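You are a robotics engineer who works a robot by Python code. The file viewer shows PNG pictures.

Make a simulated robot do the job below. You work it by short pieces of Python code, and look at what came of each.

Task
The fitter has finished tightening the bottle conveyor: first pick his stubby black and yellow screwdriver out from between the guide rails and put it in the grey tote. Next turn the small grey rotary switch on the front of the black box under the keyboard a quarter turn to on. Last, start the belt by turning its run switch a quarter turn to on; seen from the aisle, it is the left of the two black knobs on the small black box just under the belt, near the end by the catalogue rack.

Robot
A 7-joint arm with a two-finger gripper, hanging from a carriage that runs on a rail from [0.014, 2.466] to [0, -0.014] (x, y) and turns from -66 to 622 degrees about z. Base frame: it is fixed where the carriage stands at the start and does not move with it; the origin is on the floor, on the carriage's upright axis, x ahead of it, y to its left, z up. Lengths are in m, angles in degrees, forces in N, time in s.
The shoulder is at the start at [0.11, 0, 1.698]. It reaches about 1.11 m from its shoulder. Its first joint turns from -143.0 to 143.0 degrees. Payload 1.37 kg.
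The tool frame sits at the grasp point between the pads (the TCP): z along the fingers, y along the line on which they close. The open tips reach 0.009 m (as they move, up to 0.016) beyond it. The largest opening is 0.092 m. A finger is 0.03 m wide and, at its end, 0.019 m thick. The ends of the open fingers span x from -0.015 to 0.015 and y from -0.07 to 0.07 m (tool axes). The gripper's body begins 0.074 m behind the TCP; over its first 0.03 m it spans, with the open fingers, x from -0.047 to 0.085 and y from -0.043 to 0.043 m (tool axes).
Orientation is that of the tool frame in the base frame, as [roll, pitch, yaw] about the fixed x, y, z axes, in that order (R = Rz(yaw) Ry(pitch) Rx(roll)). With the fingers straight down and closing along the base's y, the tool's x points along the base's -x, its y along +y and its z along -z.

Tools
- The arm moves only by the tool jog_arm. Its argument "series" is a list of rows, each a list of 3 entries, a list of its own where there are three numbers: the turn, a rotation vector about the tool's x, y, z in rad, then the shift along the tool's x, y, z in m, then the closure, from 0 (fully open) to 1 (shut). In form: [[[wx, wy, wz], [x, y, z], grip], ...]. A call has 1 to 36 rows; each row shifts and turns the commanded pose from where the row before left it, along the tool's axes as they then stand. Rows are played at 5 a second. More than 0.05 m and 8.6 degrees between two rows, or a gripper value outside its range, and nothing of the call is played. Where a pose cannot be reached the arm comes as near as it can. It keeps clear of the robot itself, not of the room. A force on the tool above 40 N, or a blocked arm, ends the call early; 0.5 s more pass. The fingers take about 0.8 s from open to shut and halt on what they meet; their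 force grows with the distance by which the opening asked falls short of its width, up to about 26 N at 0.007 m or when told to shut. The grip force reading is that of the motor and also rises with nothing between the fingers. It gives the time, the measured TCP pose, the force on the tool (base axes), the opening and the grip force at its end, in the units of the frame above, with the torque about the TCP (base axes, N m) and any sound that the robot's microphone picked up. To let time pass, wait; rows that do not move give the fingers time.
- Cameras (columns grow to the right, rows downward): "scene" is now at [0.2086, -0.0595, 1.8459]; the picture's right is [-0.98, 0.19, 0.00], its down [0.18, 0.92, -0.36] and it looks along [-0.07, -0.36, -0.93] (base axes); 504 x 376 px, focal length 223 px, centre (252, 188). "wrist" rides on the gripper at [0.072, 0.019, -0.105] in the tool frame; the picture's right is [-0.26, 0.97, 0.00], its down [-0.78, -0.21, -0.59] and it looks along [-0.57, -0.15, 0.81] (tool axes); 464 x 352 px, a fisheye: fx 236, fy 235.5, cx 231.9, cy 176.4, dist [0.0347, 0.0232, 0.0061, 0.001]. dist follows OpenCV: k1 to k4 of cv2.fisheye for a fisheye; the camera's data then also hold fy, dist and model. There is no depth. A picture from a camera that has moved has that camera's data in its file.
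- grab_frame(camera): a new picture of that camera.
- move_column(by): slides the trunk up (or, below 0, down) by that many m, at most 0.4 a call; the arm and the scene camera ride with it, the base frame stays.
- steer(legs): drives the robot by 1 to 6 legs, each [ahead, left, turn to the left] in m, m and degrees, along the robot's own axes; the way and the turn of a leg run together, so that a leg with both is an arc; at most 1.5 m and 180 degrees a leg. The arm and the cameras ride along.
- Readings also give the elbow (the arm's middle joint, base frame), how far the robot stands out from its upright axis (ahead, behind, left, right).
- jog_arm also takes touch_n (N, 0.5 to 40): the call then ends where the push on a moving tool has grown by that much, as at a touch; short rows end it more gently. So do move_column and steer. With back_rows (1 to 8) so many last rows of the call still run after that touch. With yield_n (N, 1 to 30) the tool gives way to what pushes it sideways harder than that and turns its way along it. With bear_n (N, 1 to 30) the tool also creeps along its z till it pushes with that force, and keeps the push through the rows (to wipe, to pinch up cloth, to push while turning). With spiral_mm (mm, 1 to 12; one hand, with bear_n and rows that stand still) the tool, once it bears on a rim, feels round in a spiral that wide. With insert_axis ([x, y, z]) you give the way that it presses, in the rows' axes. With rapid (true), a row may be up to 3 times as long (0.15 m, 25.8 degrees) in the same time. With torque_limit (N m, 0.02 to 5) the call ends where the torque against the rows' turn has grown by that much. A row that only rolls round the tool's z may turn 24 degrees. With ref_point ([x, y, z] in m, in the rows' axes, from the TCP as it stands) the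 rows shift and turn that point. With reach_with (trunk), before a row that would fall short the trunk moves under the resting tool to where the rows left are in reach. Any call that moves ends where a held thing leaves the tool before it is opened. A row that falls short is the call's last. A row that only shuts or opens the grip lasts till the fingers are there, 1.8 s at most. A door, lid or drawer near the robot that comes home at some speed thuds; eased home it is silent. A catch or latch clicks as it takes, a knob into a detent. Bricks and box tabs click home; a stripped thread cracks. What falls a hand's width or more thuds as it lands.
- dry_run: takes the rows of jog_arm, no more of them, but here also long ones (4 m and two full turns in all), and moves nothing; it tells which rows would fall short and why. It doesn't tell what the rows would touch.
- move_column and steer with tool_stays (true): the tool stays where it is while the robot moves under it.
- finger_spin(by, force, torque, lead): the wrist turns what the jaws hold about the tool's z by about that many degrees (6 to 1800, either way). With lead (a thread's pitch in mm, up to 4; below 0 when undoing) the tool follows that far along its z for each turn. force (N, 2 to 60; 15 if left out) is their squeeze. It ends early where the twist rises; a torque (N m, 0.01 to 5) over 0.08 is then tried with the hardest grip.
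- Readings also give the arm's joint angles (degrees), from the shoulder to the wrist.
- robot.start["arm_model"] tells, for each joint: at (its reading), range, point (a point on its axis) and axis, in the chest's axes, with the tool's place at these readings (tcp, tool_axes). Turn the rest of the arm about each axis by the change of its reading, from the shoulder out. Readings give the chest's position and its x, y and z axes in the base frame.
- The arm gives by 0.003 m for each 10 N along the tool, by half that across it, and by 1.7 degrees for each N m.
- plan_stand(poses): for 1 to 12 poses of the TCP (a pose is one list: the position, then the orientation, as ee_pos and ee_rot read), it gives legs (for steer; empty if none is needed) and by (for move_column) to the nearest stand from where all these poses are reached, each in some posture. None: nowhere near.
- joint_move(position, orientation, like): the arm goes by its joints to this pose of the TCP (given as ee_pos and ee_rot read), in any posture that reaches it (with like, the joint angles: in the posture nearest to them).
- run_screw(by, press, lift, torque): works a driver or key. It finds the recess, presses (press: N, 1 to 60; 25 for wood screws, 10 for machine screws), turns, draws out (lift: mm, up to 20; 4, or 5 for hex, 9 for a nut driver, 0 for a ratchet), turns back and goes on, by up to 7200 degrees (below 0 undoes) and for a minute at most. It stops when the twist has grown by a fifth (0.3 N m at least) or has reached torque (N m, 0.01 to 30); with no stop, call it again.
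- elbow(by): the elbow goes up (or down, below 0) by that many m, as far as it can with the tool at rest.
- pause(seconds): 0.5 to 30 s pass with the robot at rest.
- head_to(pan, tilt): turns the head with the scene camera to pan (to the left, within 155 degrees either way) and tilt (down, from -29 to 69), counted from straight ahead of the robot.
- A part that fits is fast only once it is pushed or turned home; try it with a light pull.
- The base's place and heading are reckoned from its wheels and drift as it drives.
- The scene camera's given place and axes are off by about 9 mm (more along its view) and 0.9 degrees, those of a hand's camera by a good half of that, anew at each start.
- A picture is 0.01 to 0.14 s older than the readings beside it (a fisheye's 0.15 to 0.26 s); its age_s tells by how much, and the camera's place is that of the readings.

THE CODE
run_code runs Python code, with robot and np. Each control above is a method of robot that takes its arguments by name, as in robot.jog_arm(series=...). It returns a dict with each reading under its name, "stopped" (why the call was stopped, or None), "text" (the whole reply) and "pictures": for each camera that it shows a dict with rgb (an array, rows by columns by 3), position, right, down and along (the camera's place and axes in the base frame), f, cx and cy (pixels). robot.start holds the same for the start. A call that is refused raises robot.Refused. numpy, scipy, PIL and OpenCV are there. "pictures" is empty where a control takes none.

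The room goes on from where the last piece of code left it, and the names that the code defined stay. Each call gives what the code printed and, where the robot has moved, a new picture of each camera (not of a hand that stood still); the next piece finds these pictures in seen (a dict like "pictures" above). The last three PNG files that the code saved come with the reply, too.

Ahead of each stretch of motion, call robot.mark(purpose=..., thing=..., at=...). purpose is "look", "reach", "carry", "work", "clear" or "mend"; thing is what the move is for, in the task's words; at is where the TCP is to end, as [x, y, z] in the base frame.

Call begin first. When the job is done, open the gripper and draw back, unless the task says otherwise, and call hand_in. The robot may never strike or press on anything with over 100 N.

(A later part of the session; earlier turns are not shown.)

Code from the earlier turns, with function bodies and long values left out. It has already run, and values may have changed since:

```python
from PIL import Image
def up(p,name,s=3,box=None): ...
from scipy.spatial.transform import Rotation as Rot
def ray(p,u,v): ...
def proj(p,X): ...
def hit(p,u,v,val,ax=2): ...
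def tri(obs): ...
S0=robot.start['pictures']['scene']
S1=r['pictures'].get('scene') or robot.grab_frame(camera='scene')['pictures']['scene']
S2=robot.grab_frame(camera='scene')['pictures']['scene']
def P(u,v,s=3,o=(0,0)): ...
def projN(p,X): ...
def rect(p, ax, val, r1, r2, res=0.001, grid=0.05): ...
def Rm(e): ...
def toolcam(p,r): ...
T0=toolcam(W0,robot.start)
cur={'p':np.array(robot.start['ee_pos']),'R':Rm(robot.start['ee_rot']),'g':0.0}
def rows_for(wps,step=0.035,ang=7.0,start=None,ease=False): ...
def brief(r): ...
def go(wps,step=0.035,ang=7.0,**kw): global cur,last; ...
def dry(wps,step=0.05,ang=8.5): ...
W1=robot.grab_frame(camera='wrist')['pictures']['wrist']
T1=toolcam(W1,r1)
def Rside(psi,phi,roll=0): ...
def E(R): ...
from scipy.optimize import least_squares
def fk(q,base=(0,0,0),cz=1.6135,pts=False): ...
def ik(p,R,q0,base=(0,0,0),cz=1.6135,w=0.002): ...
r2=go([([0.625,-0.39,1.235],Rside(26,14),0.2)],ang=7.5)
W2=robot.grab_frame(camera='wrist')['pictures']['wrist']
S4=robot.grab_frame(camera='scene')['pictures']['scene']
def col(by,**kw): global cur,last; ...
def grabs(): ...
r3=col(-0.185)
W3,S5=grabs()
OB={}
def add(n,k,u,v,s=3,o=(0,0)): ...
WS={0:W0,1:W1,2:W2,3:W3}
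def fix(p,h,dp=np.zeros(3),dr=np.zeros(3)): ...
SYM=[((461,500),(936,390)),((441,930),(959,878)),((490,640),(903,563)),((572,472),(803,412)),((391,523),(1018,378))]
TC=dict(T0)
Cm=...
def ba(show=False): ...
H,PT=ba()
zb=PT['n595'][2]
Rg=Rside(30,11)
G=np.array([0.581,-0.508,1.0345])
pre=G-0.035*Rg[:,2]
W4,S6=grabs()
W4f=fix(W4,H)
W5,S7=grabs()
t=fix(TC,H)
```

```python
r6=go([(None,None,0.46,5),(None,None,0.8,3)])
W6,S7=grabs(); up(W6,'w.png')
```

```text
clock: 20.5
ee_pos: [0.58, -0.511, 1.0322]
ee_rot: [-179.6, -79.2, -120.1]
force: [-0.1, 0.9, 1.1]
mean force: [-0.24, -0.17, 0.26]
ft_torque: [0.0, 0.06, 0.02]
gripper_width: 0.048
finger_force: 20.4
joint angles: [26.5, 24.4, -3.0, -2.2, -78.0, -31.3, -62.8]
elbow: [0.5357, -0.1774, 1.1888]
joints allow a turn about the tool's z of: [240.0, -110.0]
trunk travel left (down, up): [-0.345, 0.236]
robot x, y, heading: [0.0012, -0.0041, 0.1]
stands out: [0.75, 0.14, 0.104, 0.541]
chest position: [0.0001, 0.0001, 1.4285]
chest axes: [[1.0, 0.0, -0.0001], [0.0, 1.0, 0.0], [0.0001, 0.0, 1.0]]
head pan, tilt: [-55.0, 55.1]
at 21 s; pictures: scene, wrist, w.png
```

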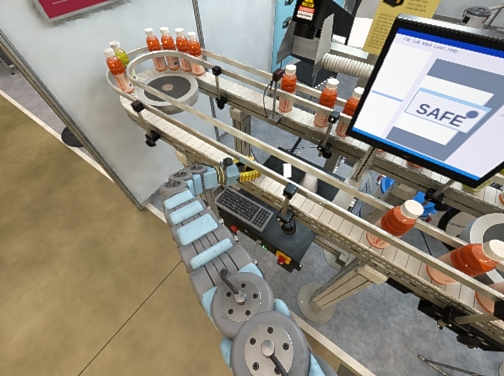

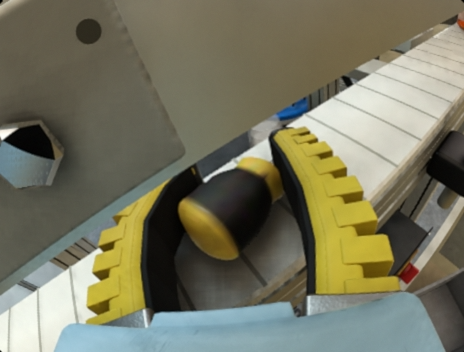

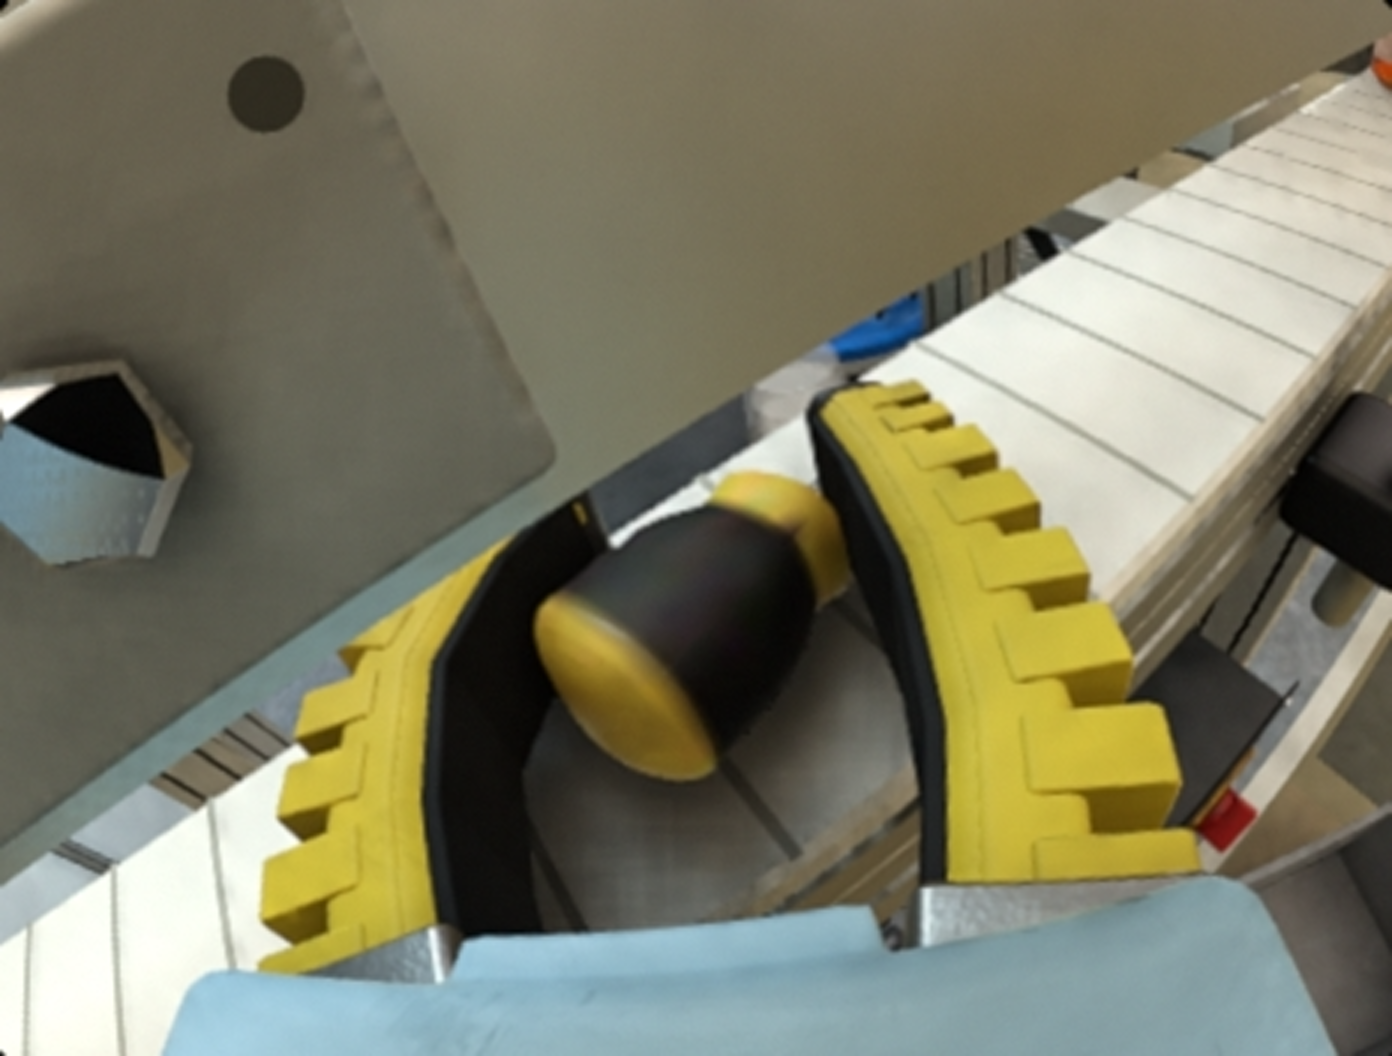

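```python
robot.mark(purpose='carry',thing='stubby black and yellow screwdriver',at=[0.13,-0.13,0.12])
r7=go([([0.584,-0.500,1.050],Rg,None,3)],step=0.01)
W7,S7=grabs(); up(W7,'w.png')
print(tri([(S5,*P(841,905)),(S4,*P(100,453,6,(260,230)))]))
for uv in((841,905),(722,985),(972,1115)): print(hit(S5,*P(*uv),0.125))
up(S4,'a.png',8,(220,280,350,376))
```

```text
clock: 21.5
ee_pos: [0.5851, -0.5005, 1.0516]
ee_rot: [-178.4, -79.0, -121.8]
force: [0.2, -0.8, -0.1]
ft_torque: [0.01, -0.04, -0.03]
gripper_width: 0.0469
finger_force: 20.3
joint angles: [26.1, 27.4, -3.5, -6.2, -75.5, -31.2, -55.6]
elbow: [0.554, -0.1775, 1.2322]
joints allow a turn about the tool's z of: [240.0, -110.0]
trunk travel left (down, up): [-0.345, 0.236]
robot x, y, heading: [0.0012, -0.0041, 0.1]
stands out: [0.76, 0.14, 0.104, 0.529]
chest position: [0.0002, 0.0002, 1.4285]
chest axes: [[1.0, 0.0, 0.0], [0.0, 1.0, 0.0001], [0.0, -0.0001, 1.0]]
head pan, tilt: [-55.0, 55.1]
(array([ 0.2519, -0.3127,  0.3044]), [array([-0.4, -0.5]), array([0.4, 0.4])])
[ 0.2467 -0.3442  0.125 ]
[ 0.3654 -0.0877  0.125 ]
[-0.1215 -0.187   0.125 ]
at 21 s; pictures: scene, wrist, w.png, a.png
```

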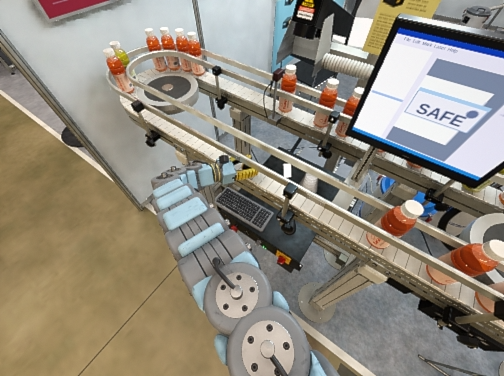

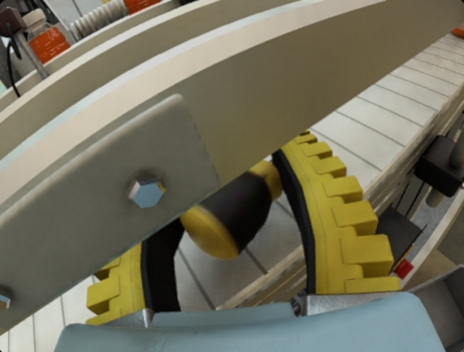

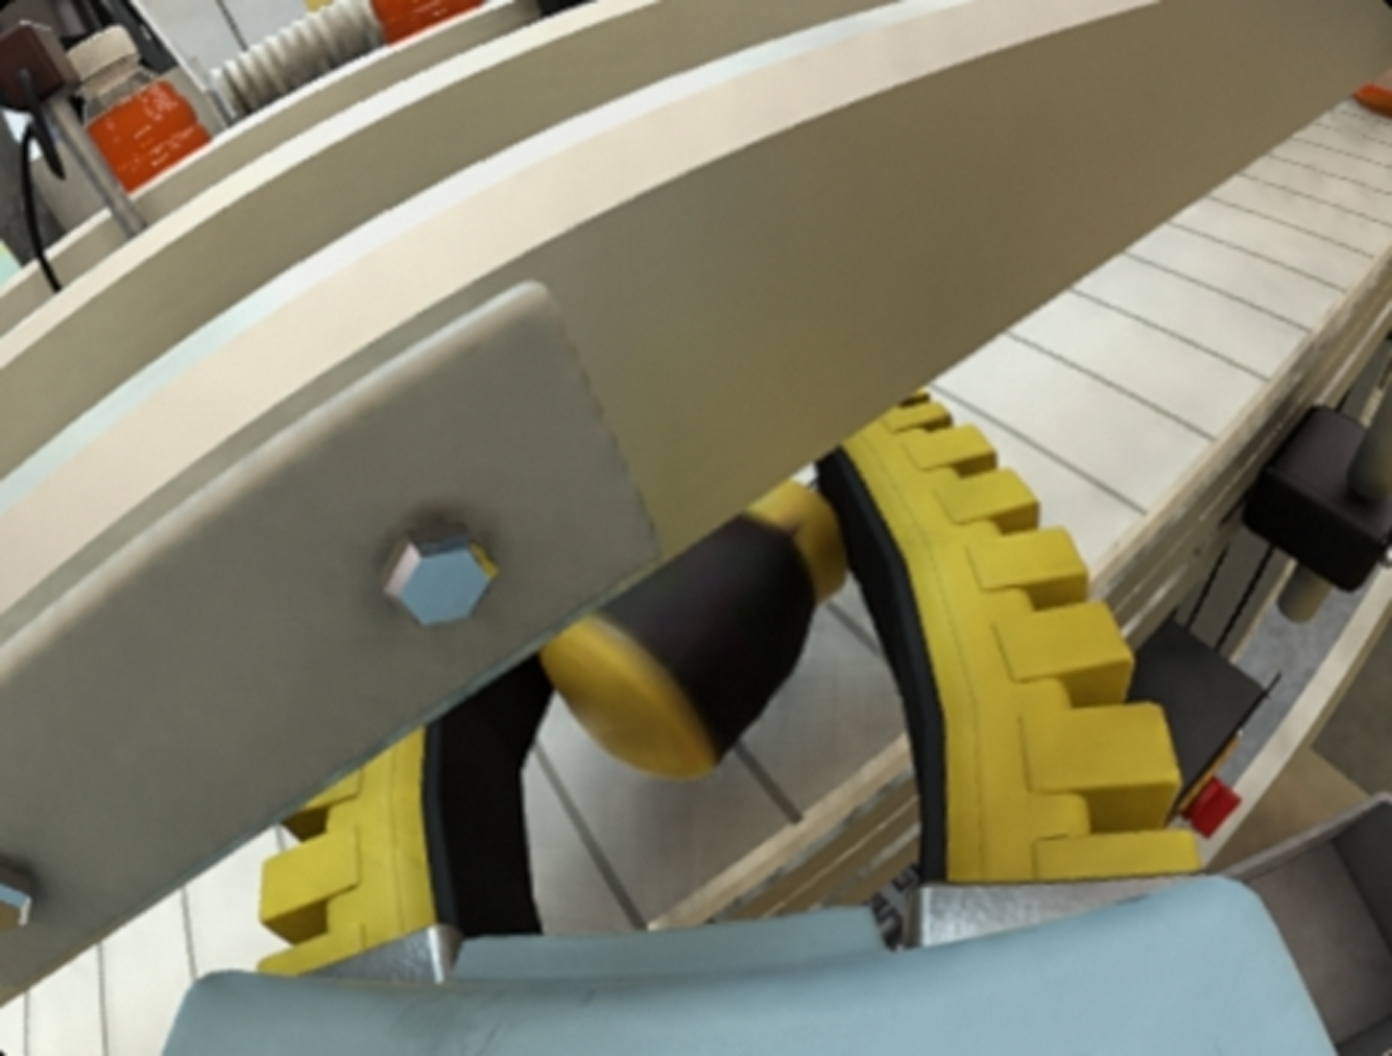

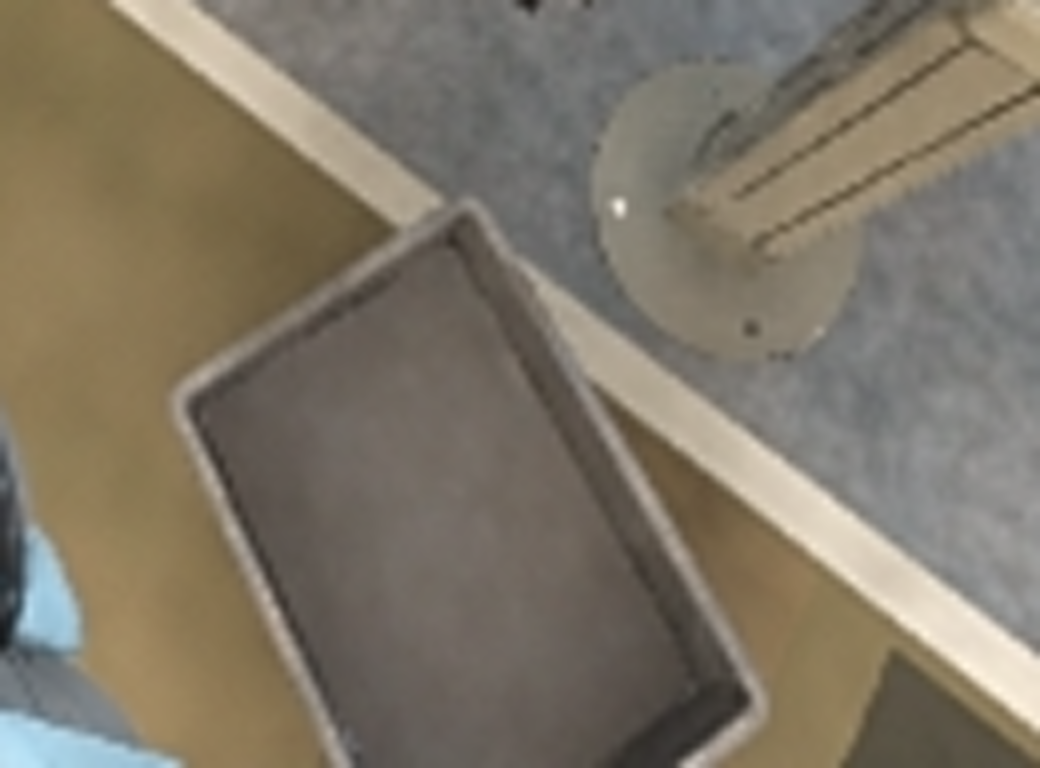

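```python
print(E(fk([0]*7)[1]))
def dry_long(wps,dz=0):
    rows,e=rows_for(wps,4,180); r=robot.dry_run(series=rows); return r['text']
for xy in ((0.12,-0.04),(0.12,-0.10),(0.16,-0.08),(0.07,-0.06)):
    for z in (0.14,0.10,0.06):
        print(xy,z,dry_long([([0.60,-0.36,1.05],Rside(24,14),None),([xy[0],xy[1],z+0.345],Rside(20,89.9),None)]))
```

```text
[179.999392026983, 0.019725676055133663, 179.99899237218935]
(0.12, -0.04) 0.14 every row is in reach
(0.12, -0.04) 0.1 every row is in reach
(0.12, -0.04) 0.06 every row is in reach
(0.12, -0.1) 0.14 every row is in reach
(0.12, -0.1) 0.1 every row is in reach
(0.12, -0.1) 0.06 would fall short: row 2 (row 2: the arm is stretched; short by 0.004 m and 0.0 degrees; the last pose is in reach with the trunk moved by -0.1 m; with reach_with the robot looks for a place from which the rows are in reach)
(0.16, -0.08) 0.14 every row is in reach
(0.16, -0.08) 0.1 every row is in reach
(0.16, -0.08) 0.06 would fall short: row 2 (row 2: the arm is stretched; short by 0.003 m and 0.0 degrees; the last pose is in reach with the trunk moved by -0.1 m; with reach_with the robot looks for a place from which the rows are in reach)
(0.07, -0.06) 0.14 every row is in reach
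(0.07, -0.06) 0.1 every row is in reach
(0.07, -0.06) 0.06 every row is in reach
at 21 s; pictures: scene, wrist
```

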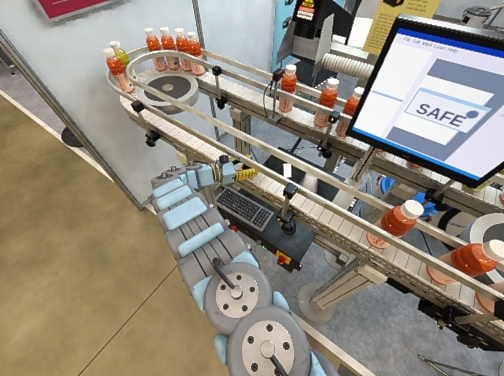

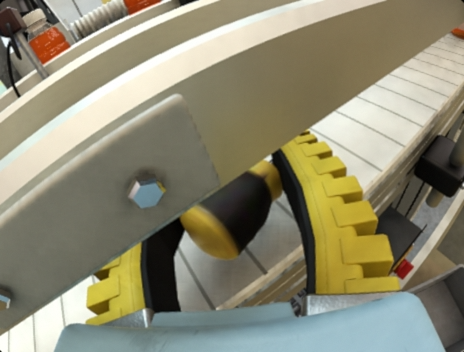

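```python
from scipy.interpolate import BSpline
def curve(ctrl,R1,g1=None,step=0.04,ang=7.5,rs=(0,1),gs=(0,1),start=None):
    # smooth path through control polygon, eased; rotation during fraction rs
    s=start or cur; C=np.array([s['p']]+[np.array(c,float) for c in ctrl]); k=min(2,len(C)-1)
    kn=np.r_[[0]*k,np.linspace(0,1,len(C)-k+1),[1]*k]; pts=BSpline(kn,C,k)(np.linspace(0,1,400))
    L=np.r_[0,np.cumsum(np.linalg.norm(np.diff(pts,axis=0),axis=1))]; rv=Rot.from_matrix(s['R'].T@R1).as_rotvec()
    g1=s['g'] if g1 is None else g1
    n=int(np.ceil(max(L[-1]/step,np.degrees(np.linalg.norm(rv))/ang/(rs[1]-rs[0]))))+2
    w=np.ones(n); w[0]=w[-1]=1/3
    if n>3: w[1]=w[-2]=2/3
    T=np.cumsum(w)/w.sum(); out=[]
    for t in T:
        p=np.array([np.interp(t*L[-1],L,pts[:,i]) for i in range(3)]); u=np.clip((t-rs[0])/(rs[1]-rs[0]),0,1); v=np.clip((t-gs[0])/(gs[1]-gs[0]),0,1)
        out.append((p,s['R']@Rot.from_rotvec(rv*u).as_matrix(),s['g']+(g1-s['g'])*v))
    return out
Rt=Rside(22,89.99)
wp=curve([[0.60,-0.33,1.06],[0.2,-0.1,0.75],[0.115,-0.08,0.52]],Rt,rs=(0.08,1))
print(len(wp)); 
for w in wp[:8]: print(w[0])
d=dry(wp)
if 'every row' in d['text']:
    r8=go(wp,step=0.05,ang=8.5); W8,S8=grabs(); up(W8,'w.png'); up(S8,'s.png')
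```

```text
25
[ 0.5859 -0.4874  1.052 ]
[ 0.5856 -0.4613  1.0513]
[ 0.5801 -0.4228  1.0464]
[ 0.5686 -0.3865  1.037 ]
[ 0.5522 -0.3534  1.0238]
[ 0.5319 -0.3237  1.0078]
[ 0.509  -0.2974  0.9899]
[ 0.4842 -0.2739  0.9705]
every row is in reach
clock: 28.5
ee_pos: [0.1115, -0.0778, 0.5224]
ee_rot: [179.9, 0.0, -112.0]
force: [0.5, -0.2, -1.0]
ft_torque: [0.01, -0.01, 0.01]
gripper_width: 0.0469
finger_force: 19.4
joint angles: [58.0, -10.1, 4.3, 21.0, 9.1, -18.0, -127.1]
elbow: [0.0292, 0.0614, 0.9313]
joints allow a turn about the tool's z of: [360.0, -240.0]
trunk travel left (down, up): [-0.345, 0.236]
robot x, y, heading: [0.0012, -0.0041, 0.1]
stands out: [0.348, 0.14, 0.195, 0.163]
chest position: [-0.0002, -0.0006, 1.4274]
chest axes: [[1.0, 0.0, 0.0], [0.0, 1.0, 0.0], [0.0, 0.0, 1.0]]
head pan, tilt: [-55.0, 55.1]
at 28 s; pictures: scene, wrist, w.png, s.png
```

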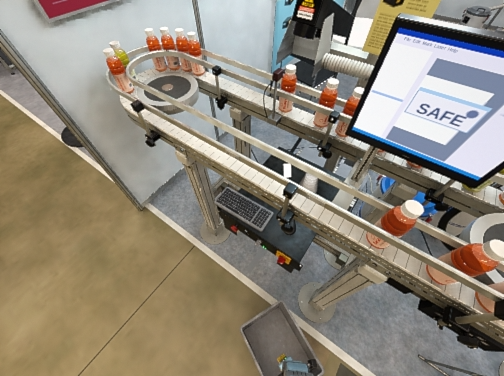

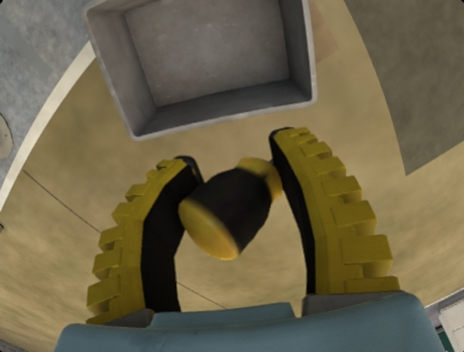

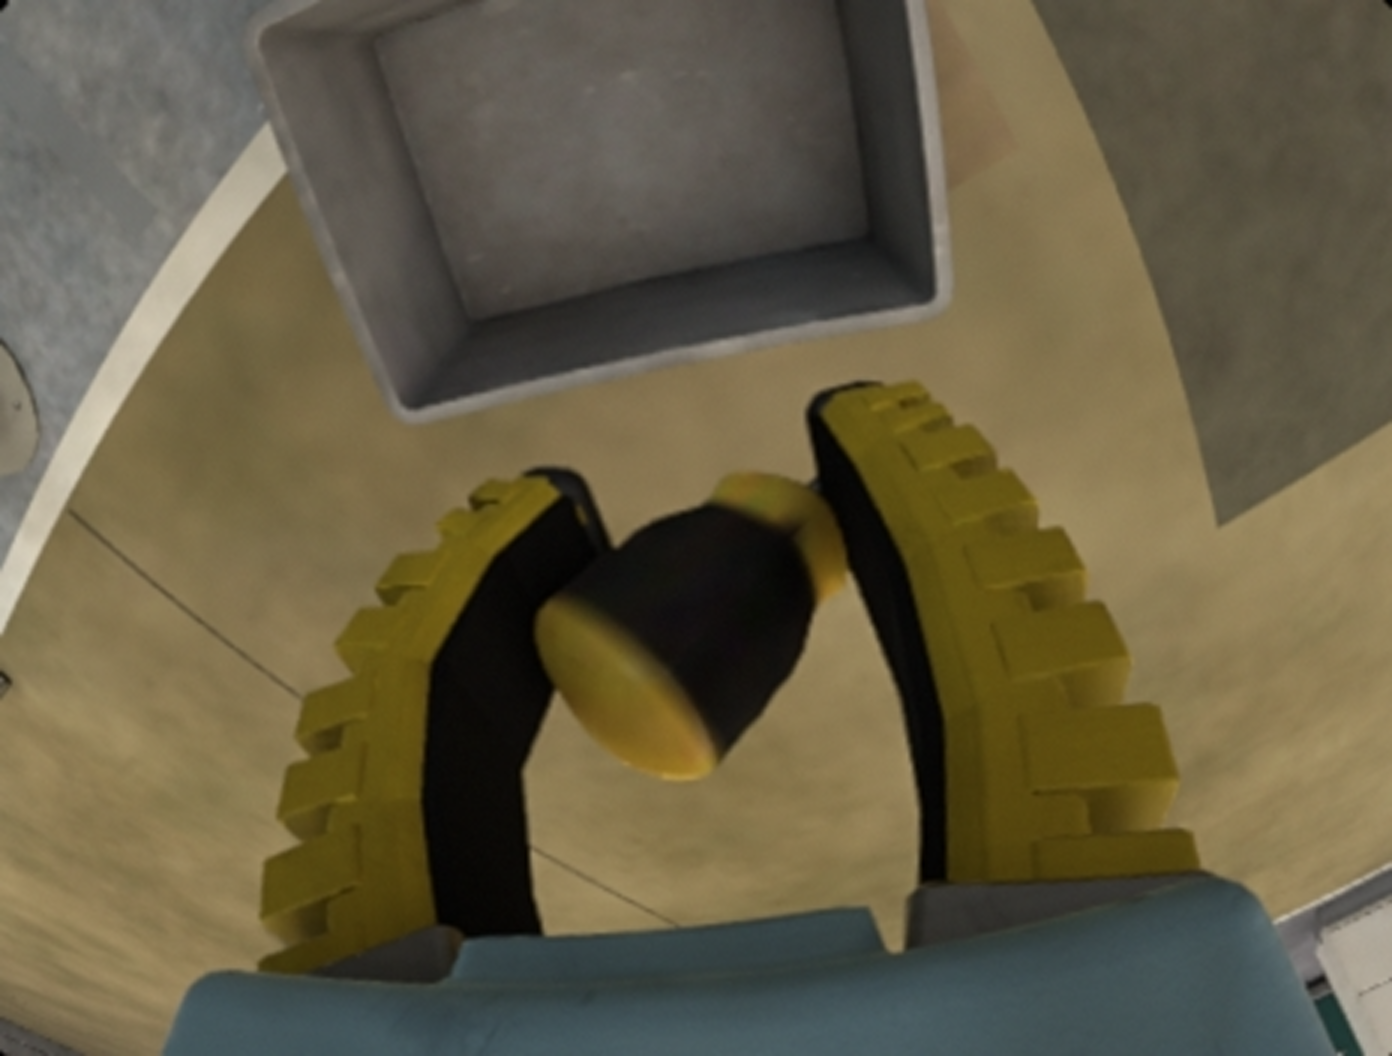

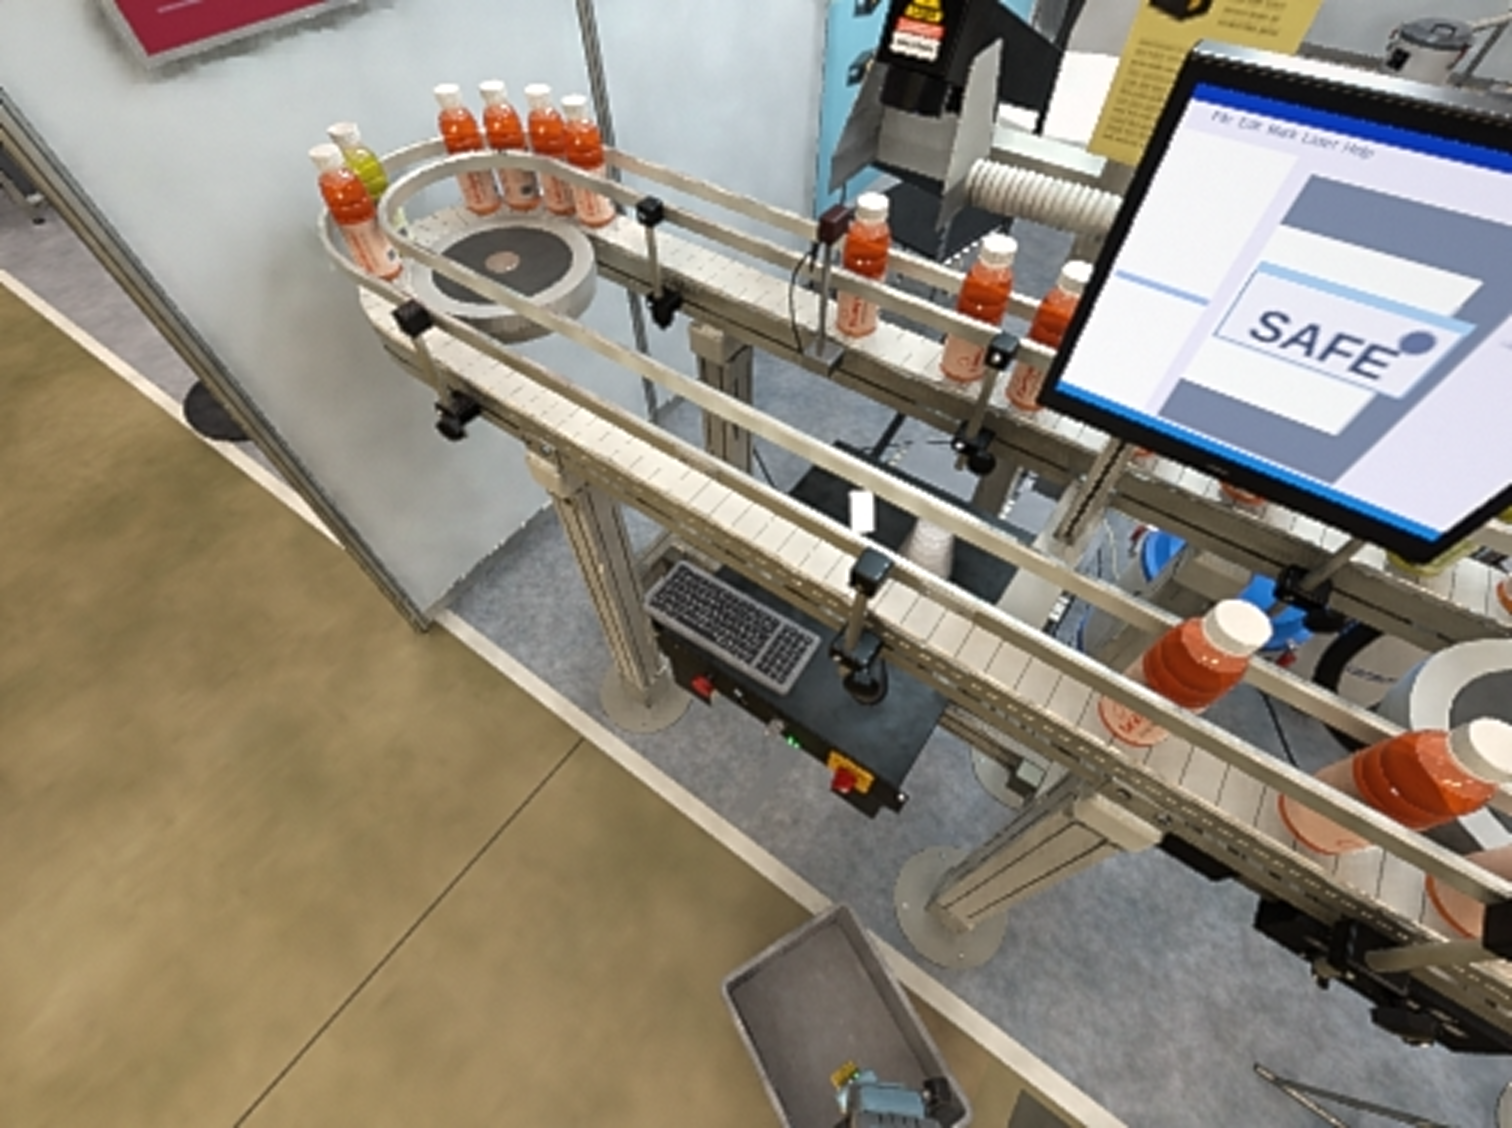

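```python
W8f=fix(W8,H)
print(tri([(W8f,*P(405,421)),(S8,*P(722,985))]),tri([(W8f,*P(252,25)),(S8,*P(841,905))]),tri([(W8f,*P(948,310)),(S2,*P(666,850))]))
for uv in((472,320),(868,235),(376,40)): print(hit(W8f,*P(*uv),0.005))
for z in (0.12,0.17,0.2):
  print([hit(W8f,*P(*uv),z) for uv in((405,421),(948,310),(252,25))])
for z in (0.065,0.06,0.055,0.05):
  for xy in ((0.125,-0.09),(0.12,-0.075)):
    print(z,xy,dry_long([([xy[0],xy[1],z+0.343],Rt,None)]))
```

```text
(array([ 0.3614, -0.087 ,  0.1938]), [array([0.1, 0.1]), array([ 0. , -0.1])]) (array([ 0.2449, -0.3362,  0.1925]), [array([0.7, 2.7]), array([ 0.8, -0.3])]) (array([0.0219, 0.0765, 0.1815]), [array([-1.7,  0.9]), array([-0.6,  0.2])])
[ 0.3573 -0.0947  0.005 ]
[0.025  0.0591 0.005 ]
[ 0.2463 -0.3347  0.005 ]
[array([ 0.4119, -0.0788,  0.12  ]), array([0.0108, 0.1067, 0.12  ]), array([ 0.2715, -0.3751,  0.12  ])]
[array([ 0.3778, -0.0846,  0.17  ]), array([0.0166, 0.0824, 0.17  ]), array([ 0.2513, -0.3514,  0.17  ])]
[array([ 0.3573, -0.0881,  0.2   ]), array([0.0201, 0.0679, 0.2   ]), array([ 0.2392, -0.3372,  0.2   ])]
0.065 (0.125, -0.09) every row is in reach
0.065 (0.12, -0.075) every row is in reach
0.06 (0.125, -0.09) would fall short: row 1 (row 1: the arm is stretched; short by 0.008 m and 0.0 degrees; the last pose is in reach with the trunk moved by -0.1 m; with reach_with the robot looks for a place from which the rows are in reach)
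0.06 (0.12, -0.075) would fall short: row 1 (row 1: the arm is stretched; short by 0.007 m and 0.0 degrees; the last pose is in reach with the trunk moved by -0.1 m; with reach_with the robot looks for a place from which the rows are in reach)
0.055 (0.125, -0.09) would fall short: row 1 (row 1: the arm is stretched; short by 0.013 m and 0.0 degrees; the last pose is in reach with the trunk moved by -0.1 m; with reach_with the robot looks for a place from which the rows are in reach)
0.055 (0.12, -0.075) would fall short: row 1 (row 1: the arm is stretched; short by 0.011 m and 0.0 degrees; the last pose is in reach with the trunk moved by -0.1 m; with reach_with the robot looks for a place from which the rows are in reach)
0.05 (0.125, -0.09) would fall short: row 1 (row 1: the arm is stretched; short by 0.018 m and 0.0 degrees; the last pose is in reach with the trunk moved by -0.1 m; with reach_with the robot looks for a place from which the rows are in reach)
0.05 (0.12, -0.075) would fall short: row 1 (row 1: the arm is stretched; short by 0.017 m and 0.0 degrees; the last pose is in reach with the trunk moved by -0.1 m; with reach_with the robot looks for a place from which the rows are in reach)
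at 28 s; pictures: scene, wrist
```

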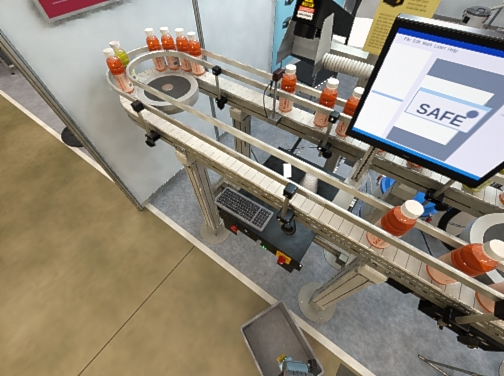

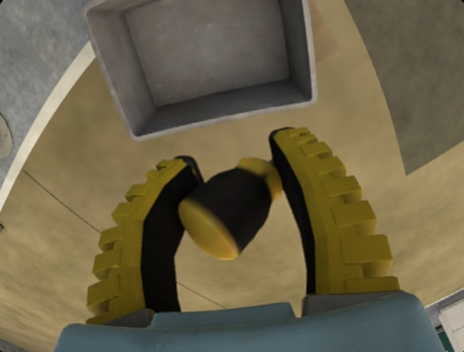

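```python
robot.mark(purpose='carry',thing='stubby black and yellow screwdriver',at=[0.12,-0.085,0.066])
r9=col(-0.343); W9,S9=grabs(); W9f=fix(W9,H)
up(W9,'w.png',2); up(S9,'s.png')
print(dry_long([([0.12,-0.085,0.066],Rt,None)]))
```

```text
clock: 33.3
ee_pos: [0.1116, -0.0787, 0.1798]
ee_rot: [179.9, 0.0, -112.0]
force: [0.5, 0.4, -1.0]
ft_torque: [-0.04, 0.0, -0.01]
gripper_width: 0.0468
finger_force: 19.9
joint angles: [57.9, -10.2, 4.3, 21.2, 9.0, -18.1, -126.9]
elbow: [0.0249, 0.0642, 0.5888]
trunk travel left (down, up): [-0.002, 0.579]
robot x, y, heading: [0.0012, -0.0041, 0.1]
stands out: [0.348, 0.14, 0.195, 0.163]
chest position: [-0.0004, -0.0008, 1.0838]
chest axes: [[1.0, 0.0, 0.0001], [0.0, 1.0, 0.0], [-0.0001, 0.0, 1.0]]
head pan, tilt: [-55.0, 55.1]
every row is in reach
at 33 s; pictures: scene, wrist, w.png, s.png
```

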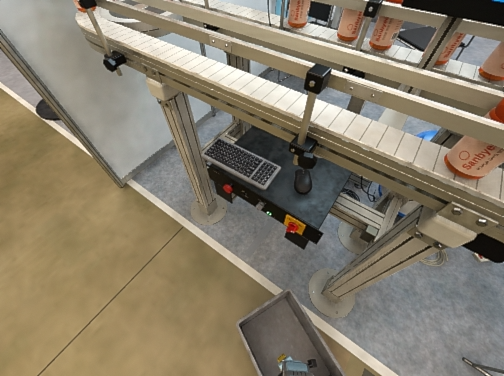

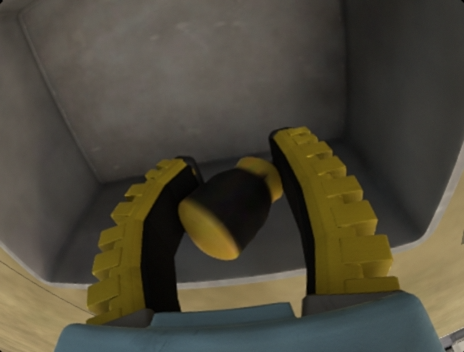

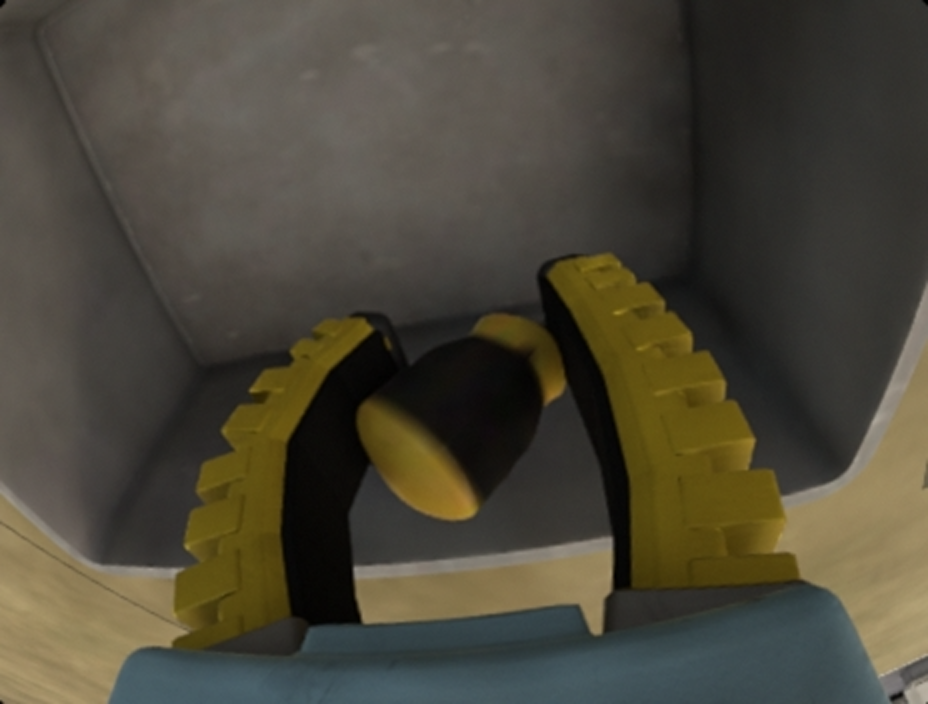

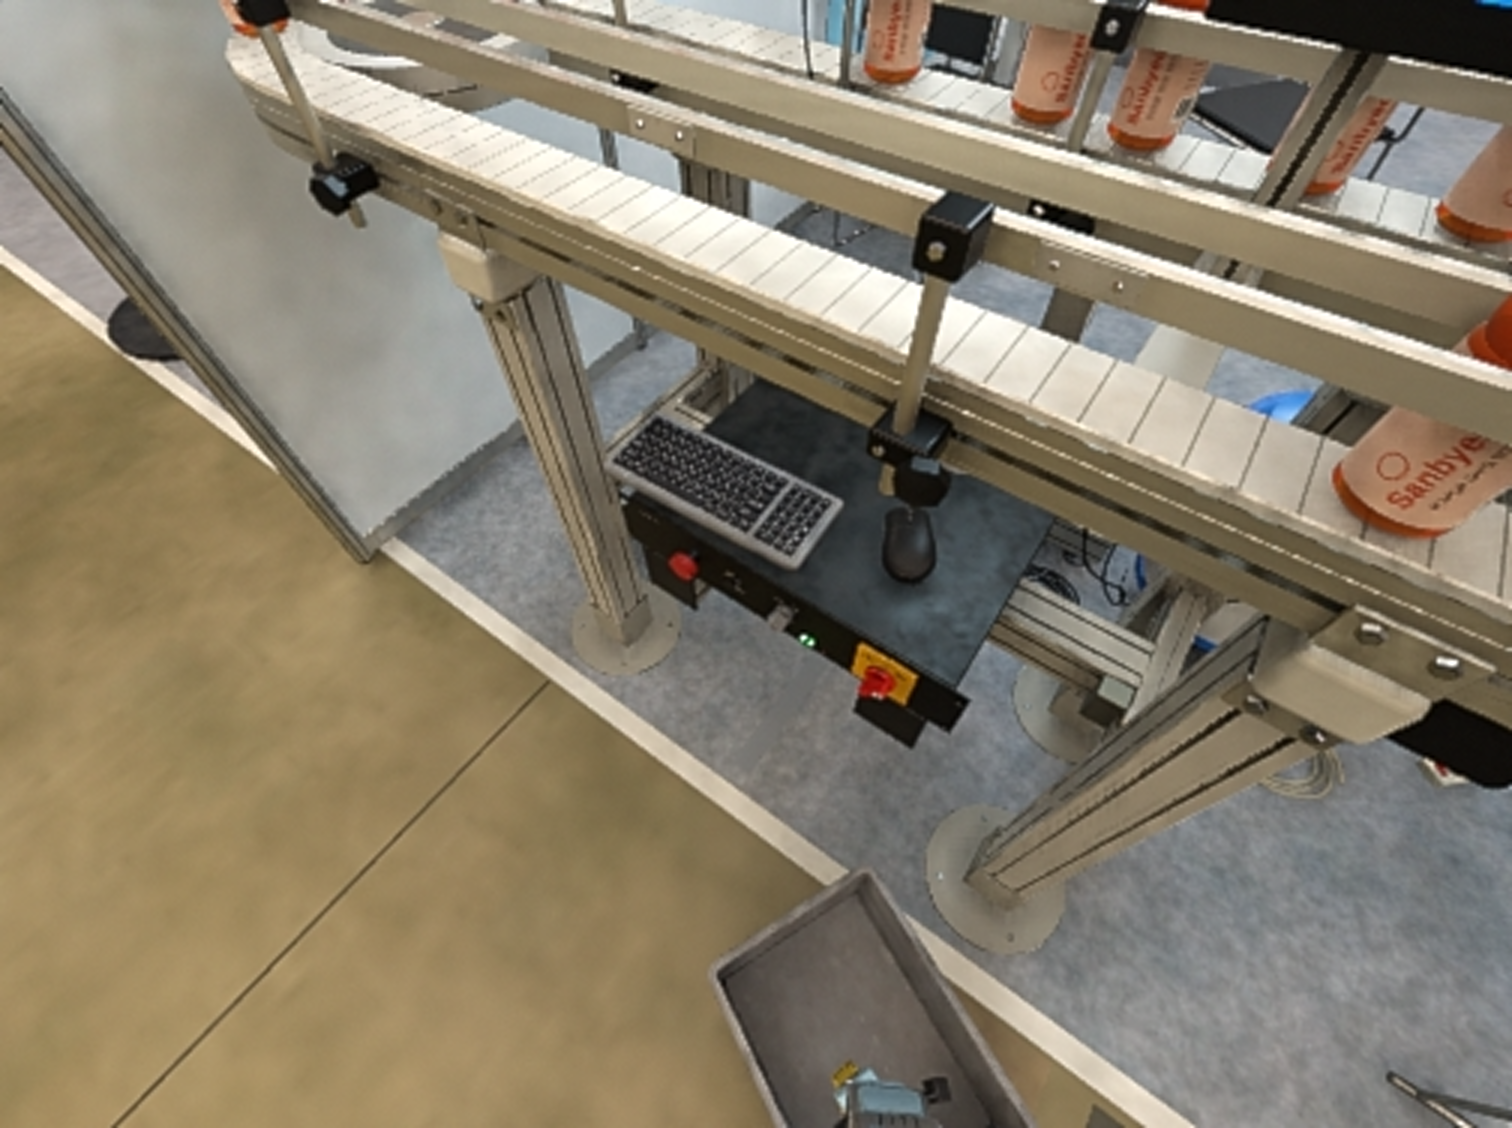

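```python
a=tri([(W8f,*P(472,320)),(W9f,*P(202,366,2))]); b=tri([(W8f,*P(628,76)),(W9f,*P(363,51,2))]); print(a,b)
r10=go(curve([[0.118,-0.085,0.085]],Rt,step=0.03),step=0.05)
r10=go([([0.12,-0.085,0.065],Rt,None)],step=0.006,touch_n=3)
```

```text
(array([ 0.3528, -0.0957,  0.0147]), [array([-0.1, -0.1]), array([0.2, 0.1])]) (array([ 0.108 , -0.1692,  0.0191]), [array([-0. , -0.1]), array([0. , 0.3])])
clock: 35.0
ee_pos: [0.1195, -0.0834, 0.0859]
ee_rot: [179.9, 0.0, -112.0]
force: [-0.7, 0.3, -0.4]
ft_torque: [-0.03, -0.01, 0.02]
gripper_width: 0.0468
finger_force: 19.3
joint angles: [51.7, -3.0, 2.8, 8.6, 12.7, -8.6, -130.5]
elbow: [0.0796, -0.0062, 0.5493]
joints allow a turn about the tool's z of: [360.0, -270.0]
trunk travel left (down, up): [-0.002, 0.579]
robot x, y, heading: [0.0012, -0.0041, 0.1]
stands out: [0.348, 0.14, 0.109, 0.169]
chest position: [-0.0005, -0.0009, 1.084]
chest axes: [[1.0, 0.0, 0.0], [0.0, 1.0, 0.0], [0.0, 0.0, 1.0]]
head pan, tilt: [-55.0, 55.1]
clock: 37.0
ee_pos: [0.12, -0.0867, 0.066]
ee_rot: [179.9, 0.0, -112.0]
force: [-0.1, 0.4, -0.5]
ft_torque: [-0.01, 0.01, 0.0]
gripper_width: 0.0468
finger_force: 20.0
joint angles: [62.1, 2.3, 1.8, 0.0, 26.6, -2.6, -157.0]
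elbow: [0.1219, -0.06, 0.5446]
joints allow a turn about the tool's z of: [360.0, -20.0]
trunk travel left (down, up): [-0.002, 0.579]
robot x, y, heading: [0.0012, -0.0041, 0.1]
stands out: [0.348, 0.14, 0.104, 0.172]
chest position: [-0.001, -0.0007, 1.085]
chest axes: [[1.0, 0.0, 0.0], [0.0, 1.0, -0.0001], [0.0, 0.0001, 1.0]]
head pan, tilt: [-55.0, 55.1]
at 37 s; pictures: scene, wrist
```

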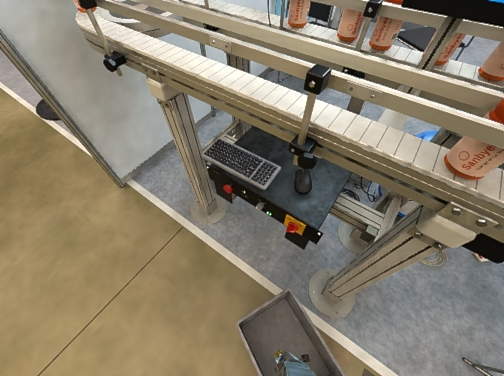

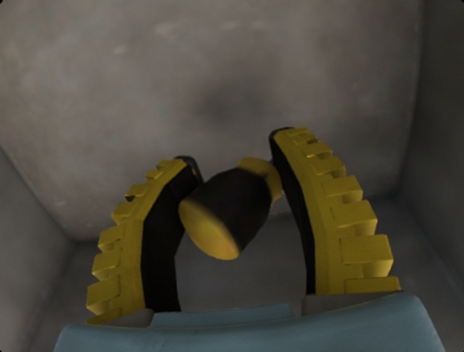

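```python
robot.mark(purpose='clear',thing='stubby black and yellow screwdriver',at=[0.12,-0.085,0.066])
r11=go([(None,None,0.5,1),(None,None,0.2,4)])
W11,S11=grabs(); up(W11,'w.png',2)
up(S11,'a.png',10,(200,150,330,255))
Image.fromarray(np.vstack([rect(s,1,-0.42,(0.8,0.2),(0.76,0.56),0.0005,0.05) for s in (S8,S11)])).save('b.png')
print(tri([(S11,*P(779,620)),(S8,*P(774,731)),(S0,*P(826,703,8,(90,130))),(S1,*P(370,876,8,(250,180))),(S2,*P(1021,1083))]))
print(tri([(S11,*P(682,566)),(S8,*P(702,688)),(S2,*P(1101,1041)),(S1,*P(839,803)),(S0,*P(505,672)),(fix(W3,H),*P(857,888))]))
```

```text
clock: 38.4
ee_pos: [0.1199, -0.0864, 0.0659]
ee_rot: [179.9, 0.0, -112.0]
force: [0.1, 0.5, 0.2]
mean force: [-0.15, 0.0, -0.23]
ft_torque: [-0.02, 0.02, 0.01]
gripper_width: 0.0743
finger_force: 1.3
joint angles: [62.1, 2.3, 1.8, 0.0, 26.5, -2.6, -156.9]
elbow: [0.1219, -0.06, 0.5446]
joints allow a turn about the tool's z of: [360.0, -20.0]
trunk travel left (down, up): [-0.002, 0.579]
robot x, y, heading: [0.0012, -0.0041, 0.1]
stands out: [0.348, 0.14, 0.105, 0.172]
chest position: [-0.001, -0.0006, 1.085]
chest axes: [[1.0, 0.0, 0.0], [0.0, 1.0, 0.0], [0.0, 0.0, 1.0]]
head pan, tilt: [-55.0, 55.1]
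(array([ 0.4747, -0.4077,  0.6496]), [array([-0.2, -0.3]), array([-0.3, -1.2]), array([-0.5,  0. ]), array([-0.3, -0.1]), array([-2.3, -0.1])])
(array([ 0.6111, -0.3972,  0.6566]), [array([0.1, 0.4]), array([-0.2, -0.9]), array([-2.5, -0.8]), array([-0.4, -0.5]), array([-1.2,  0.1]), array([ 0.3, -2.4])])
at 38 s; pictures: scene, wrist, w.png, a.png, b.png
```

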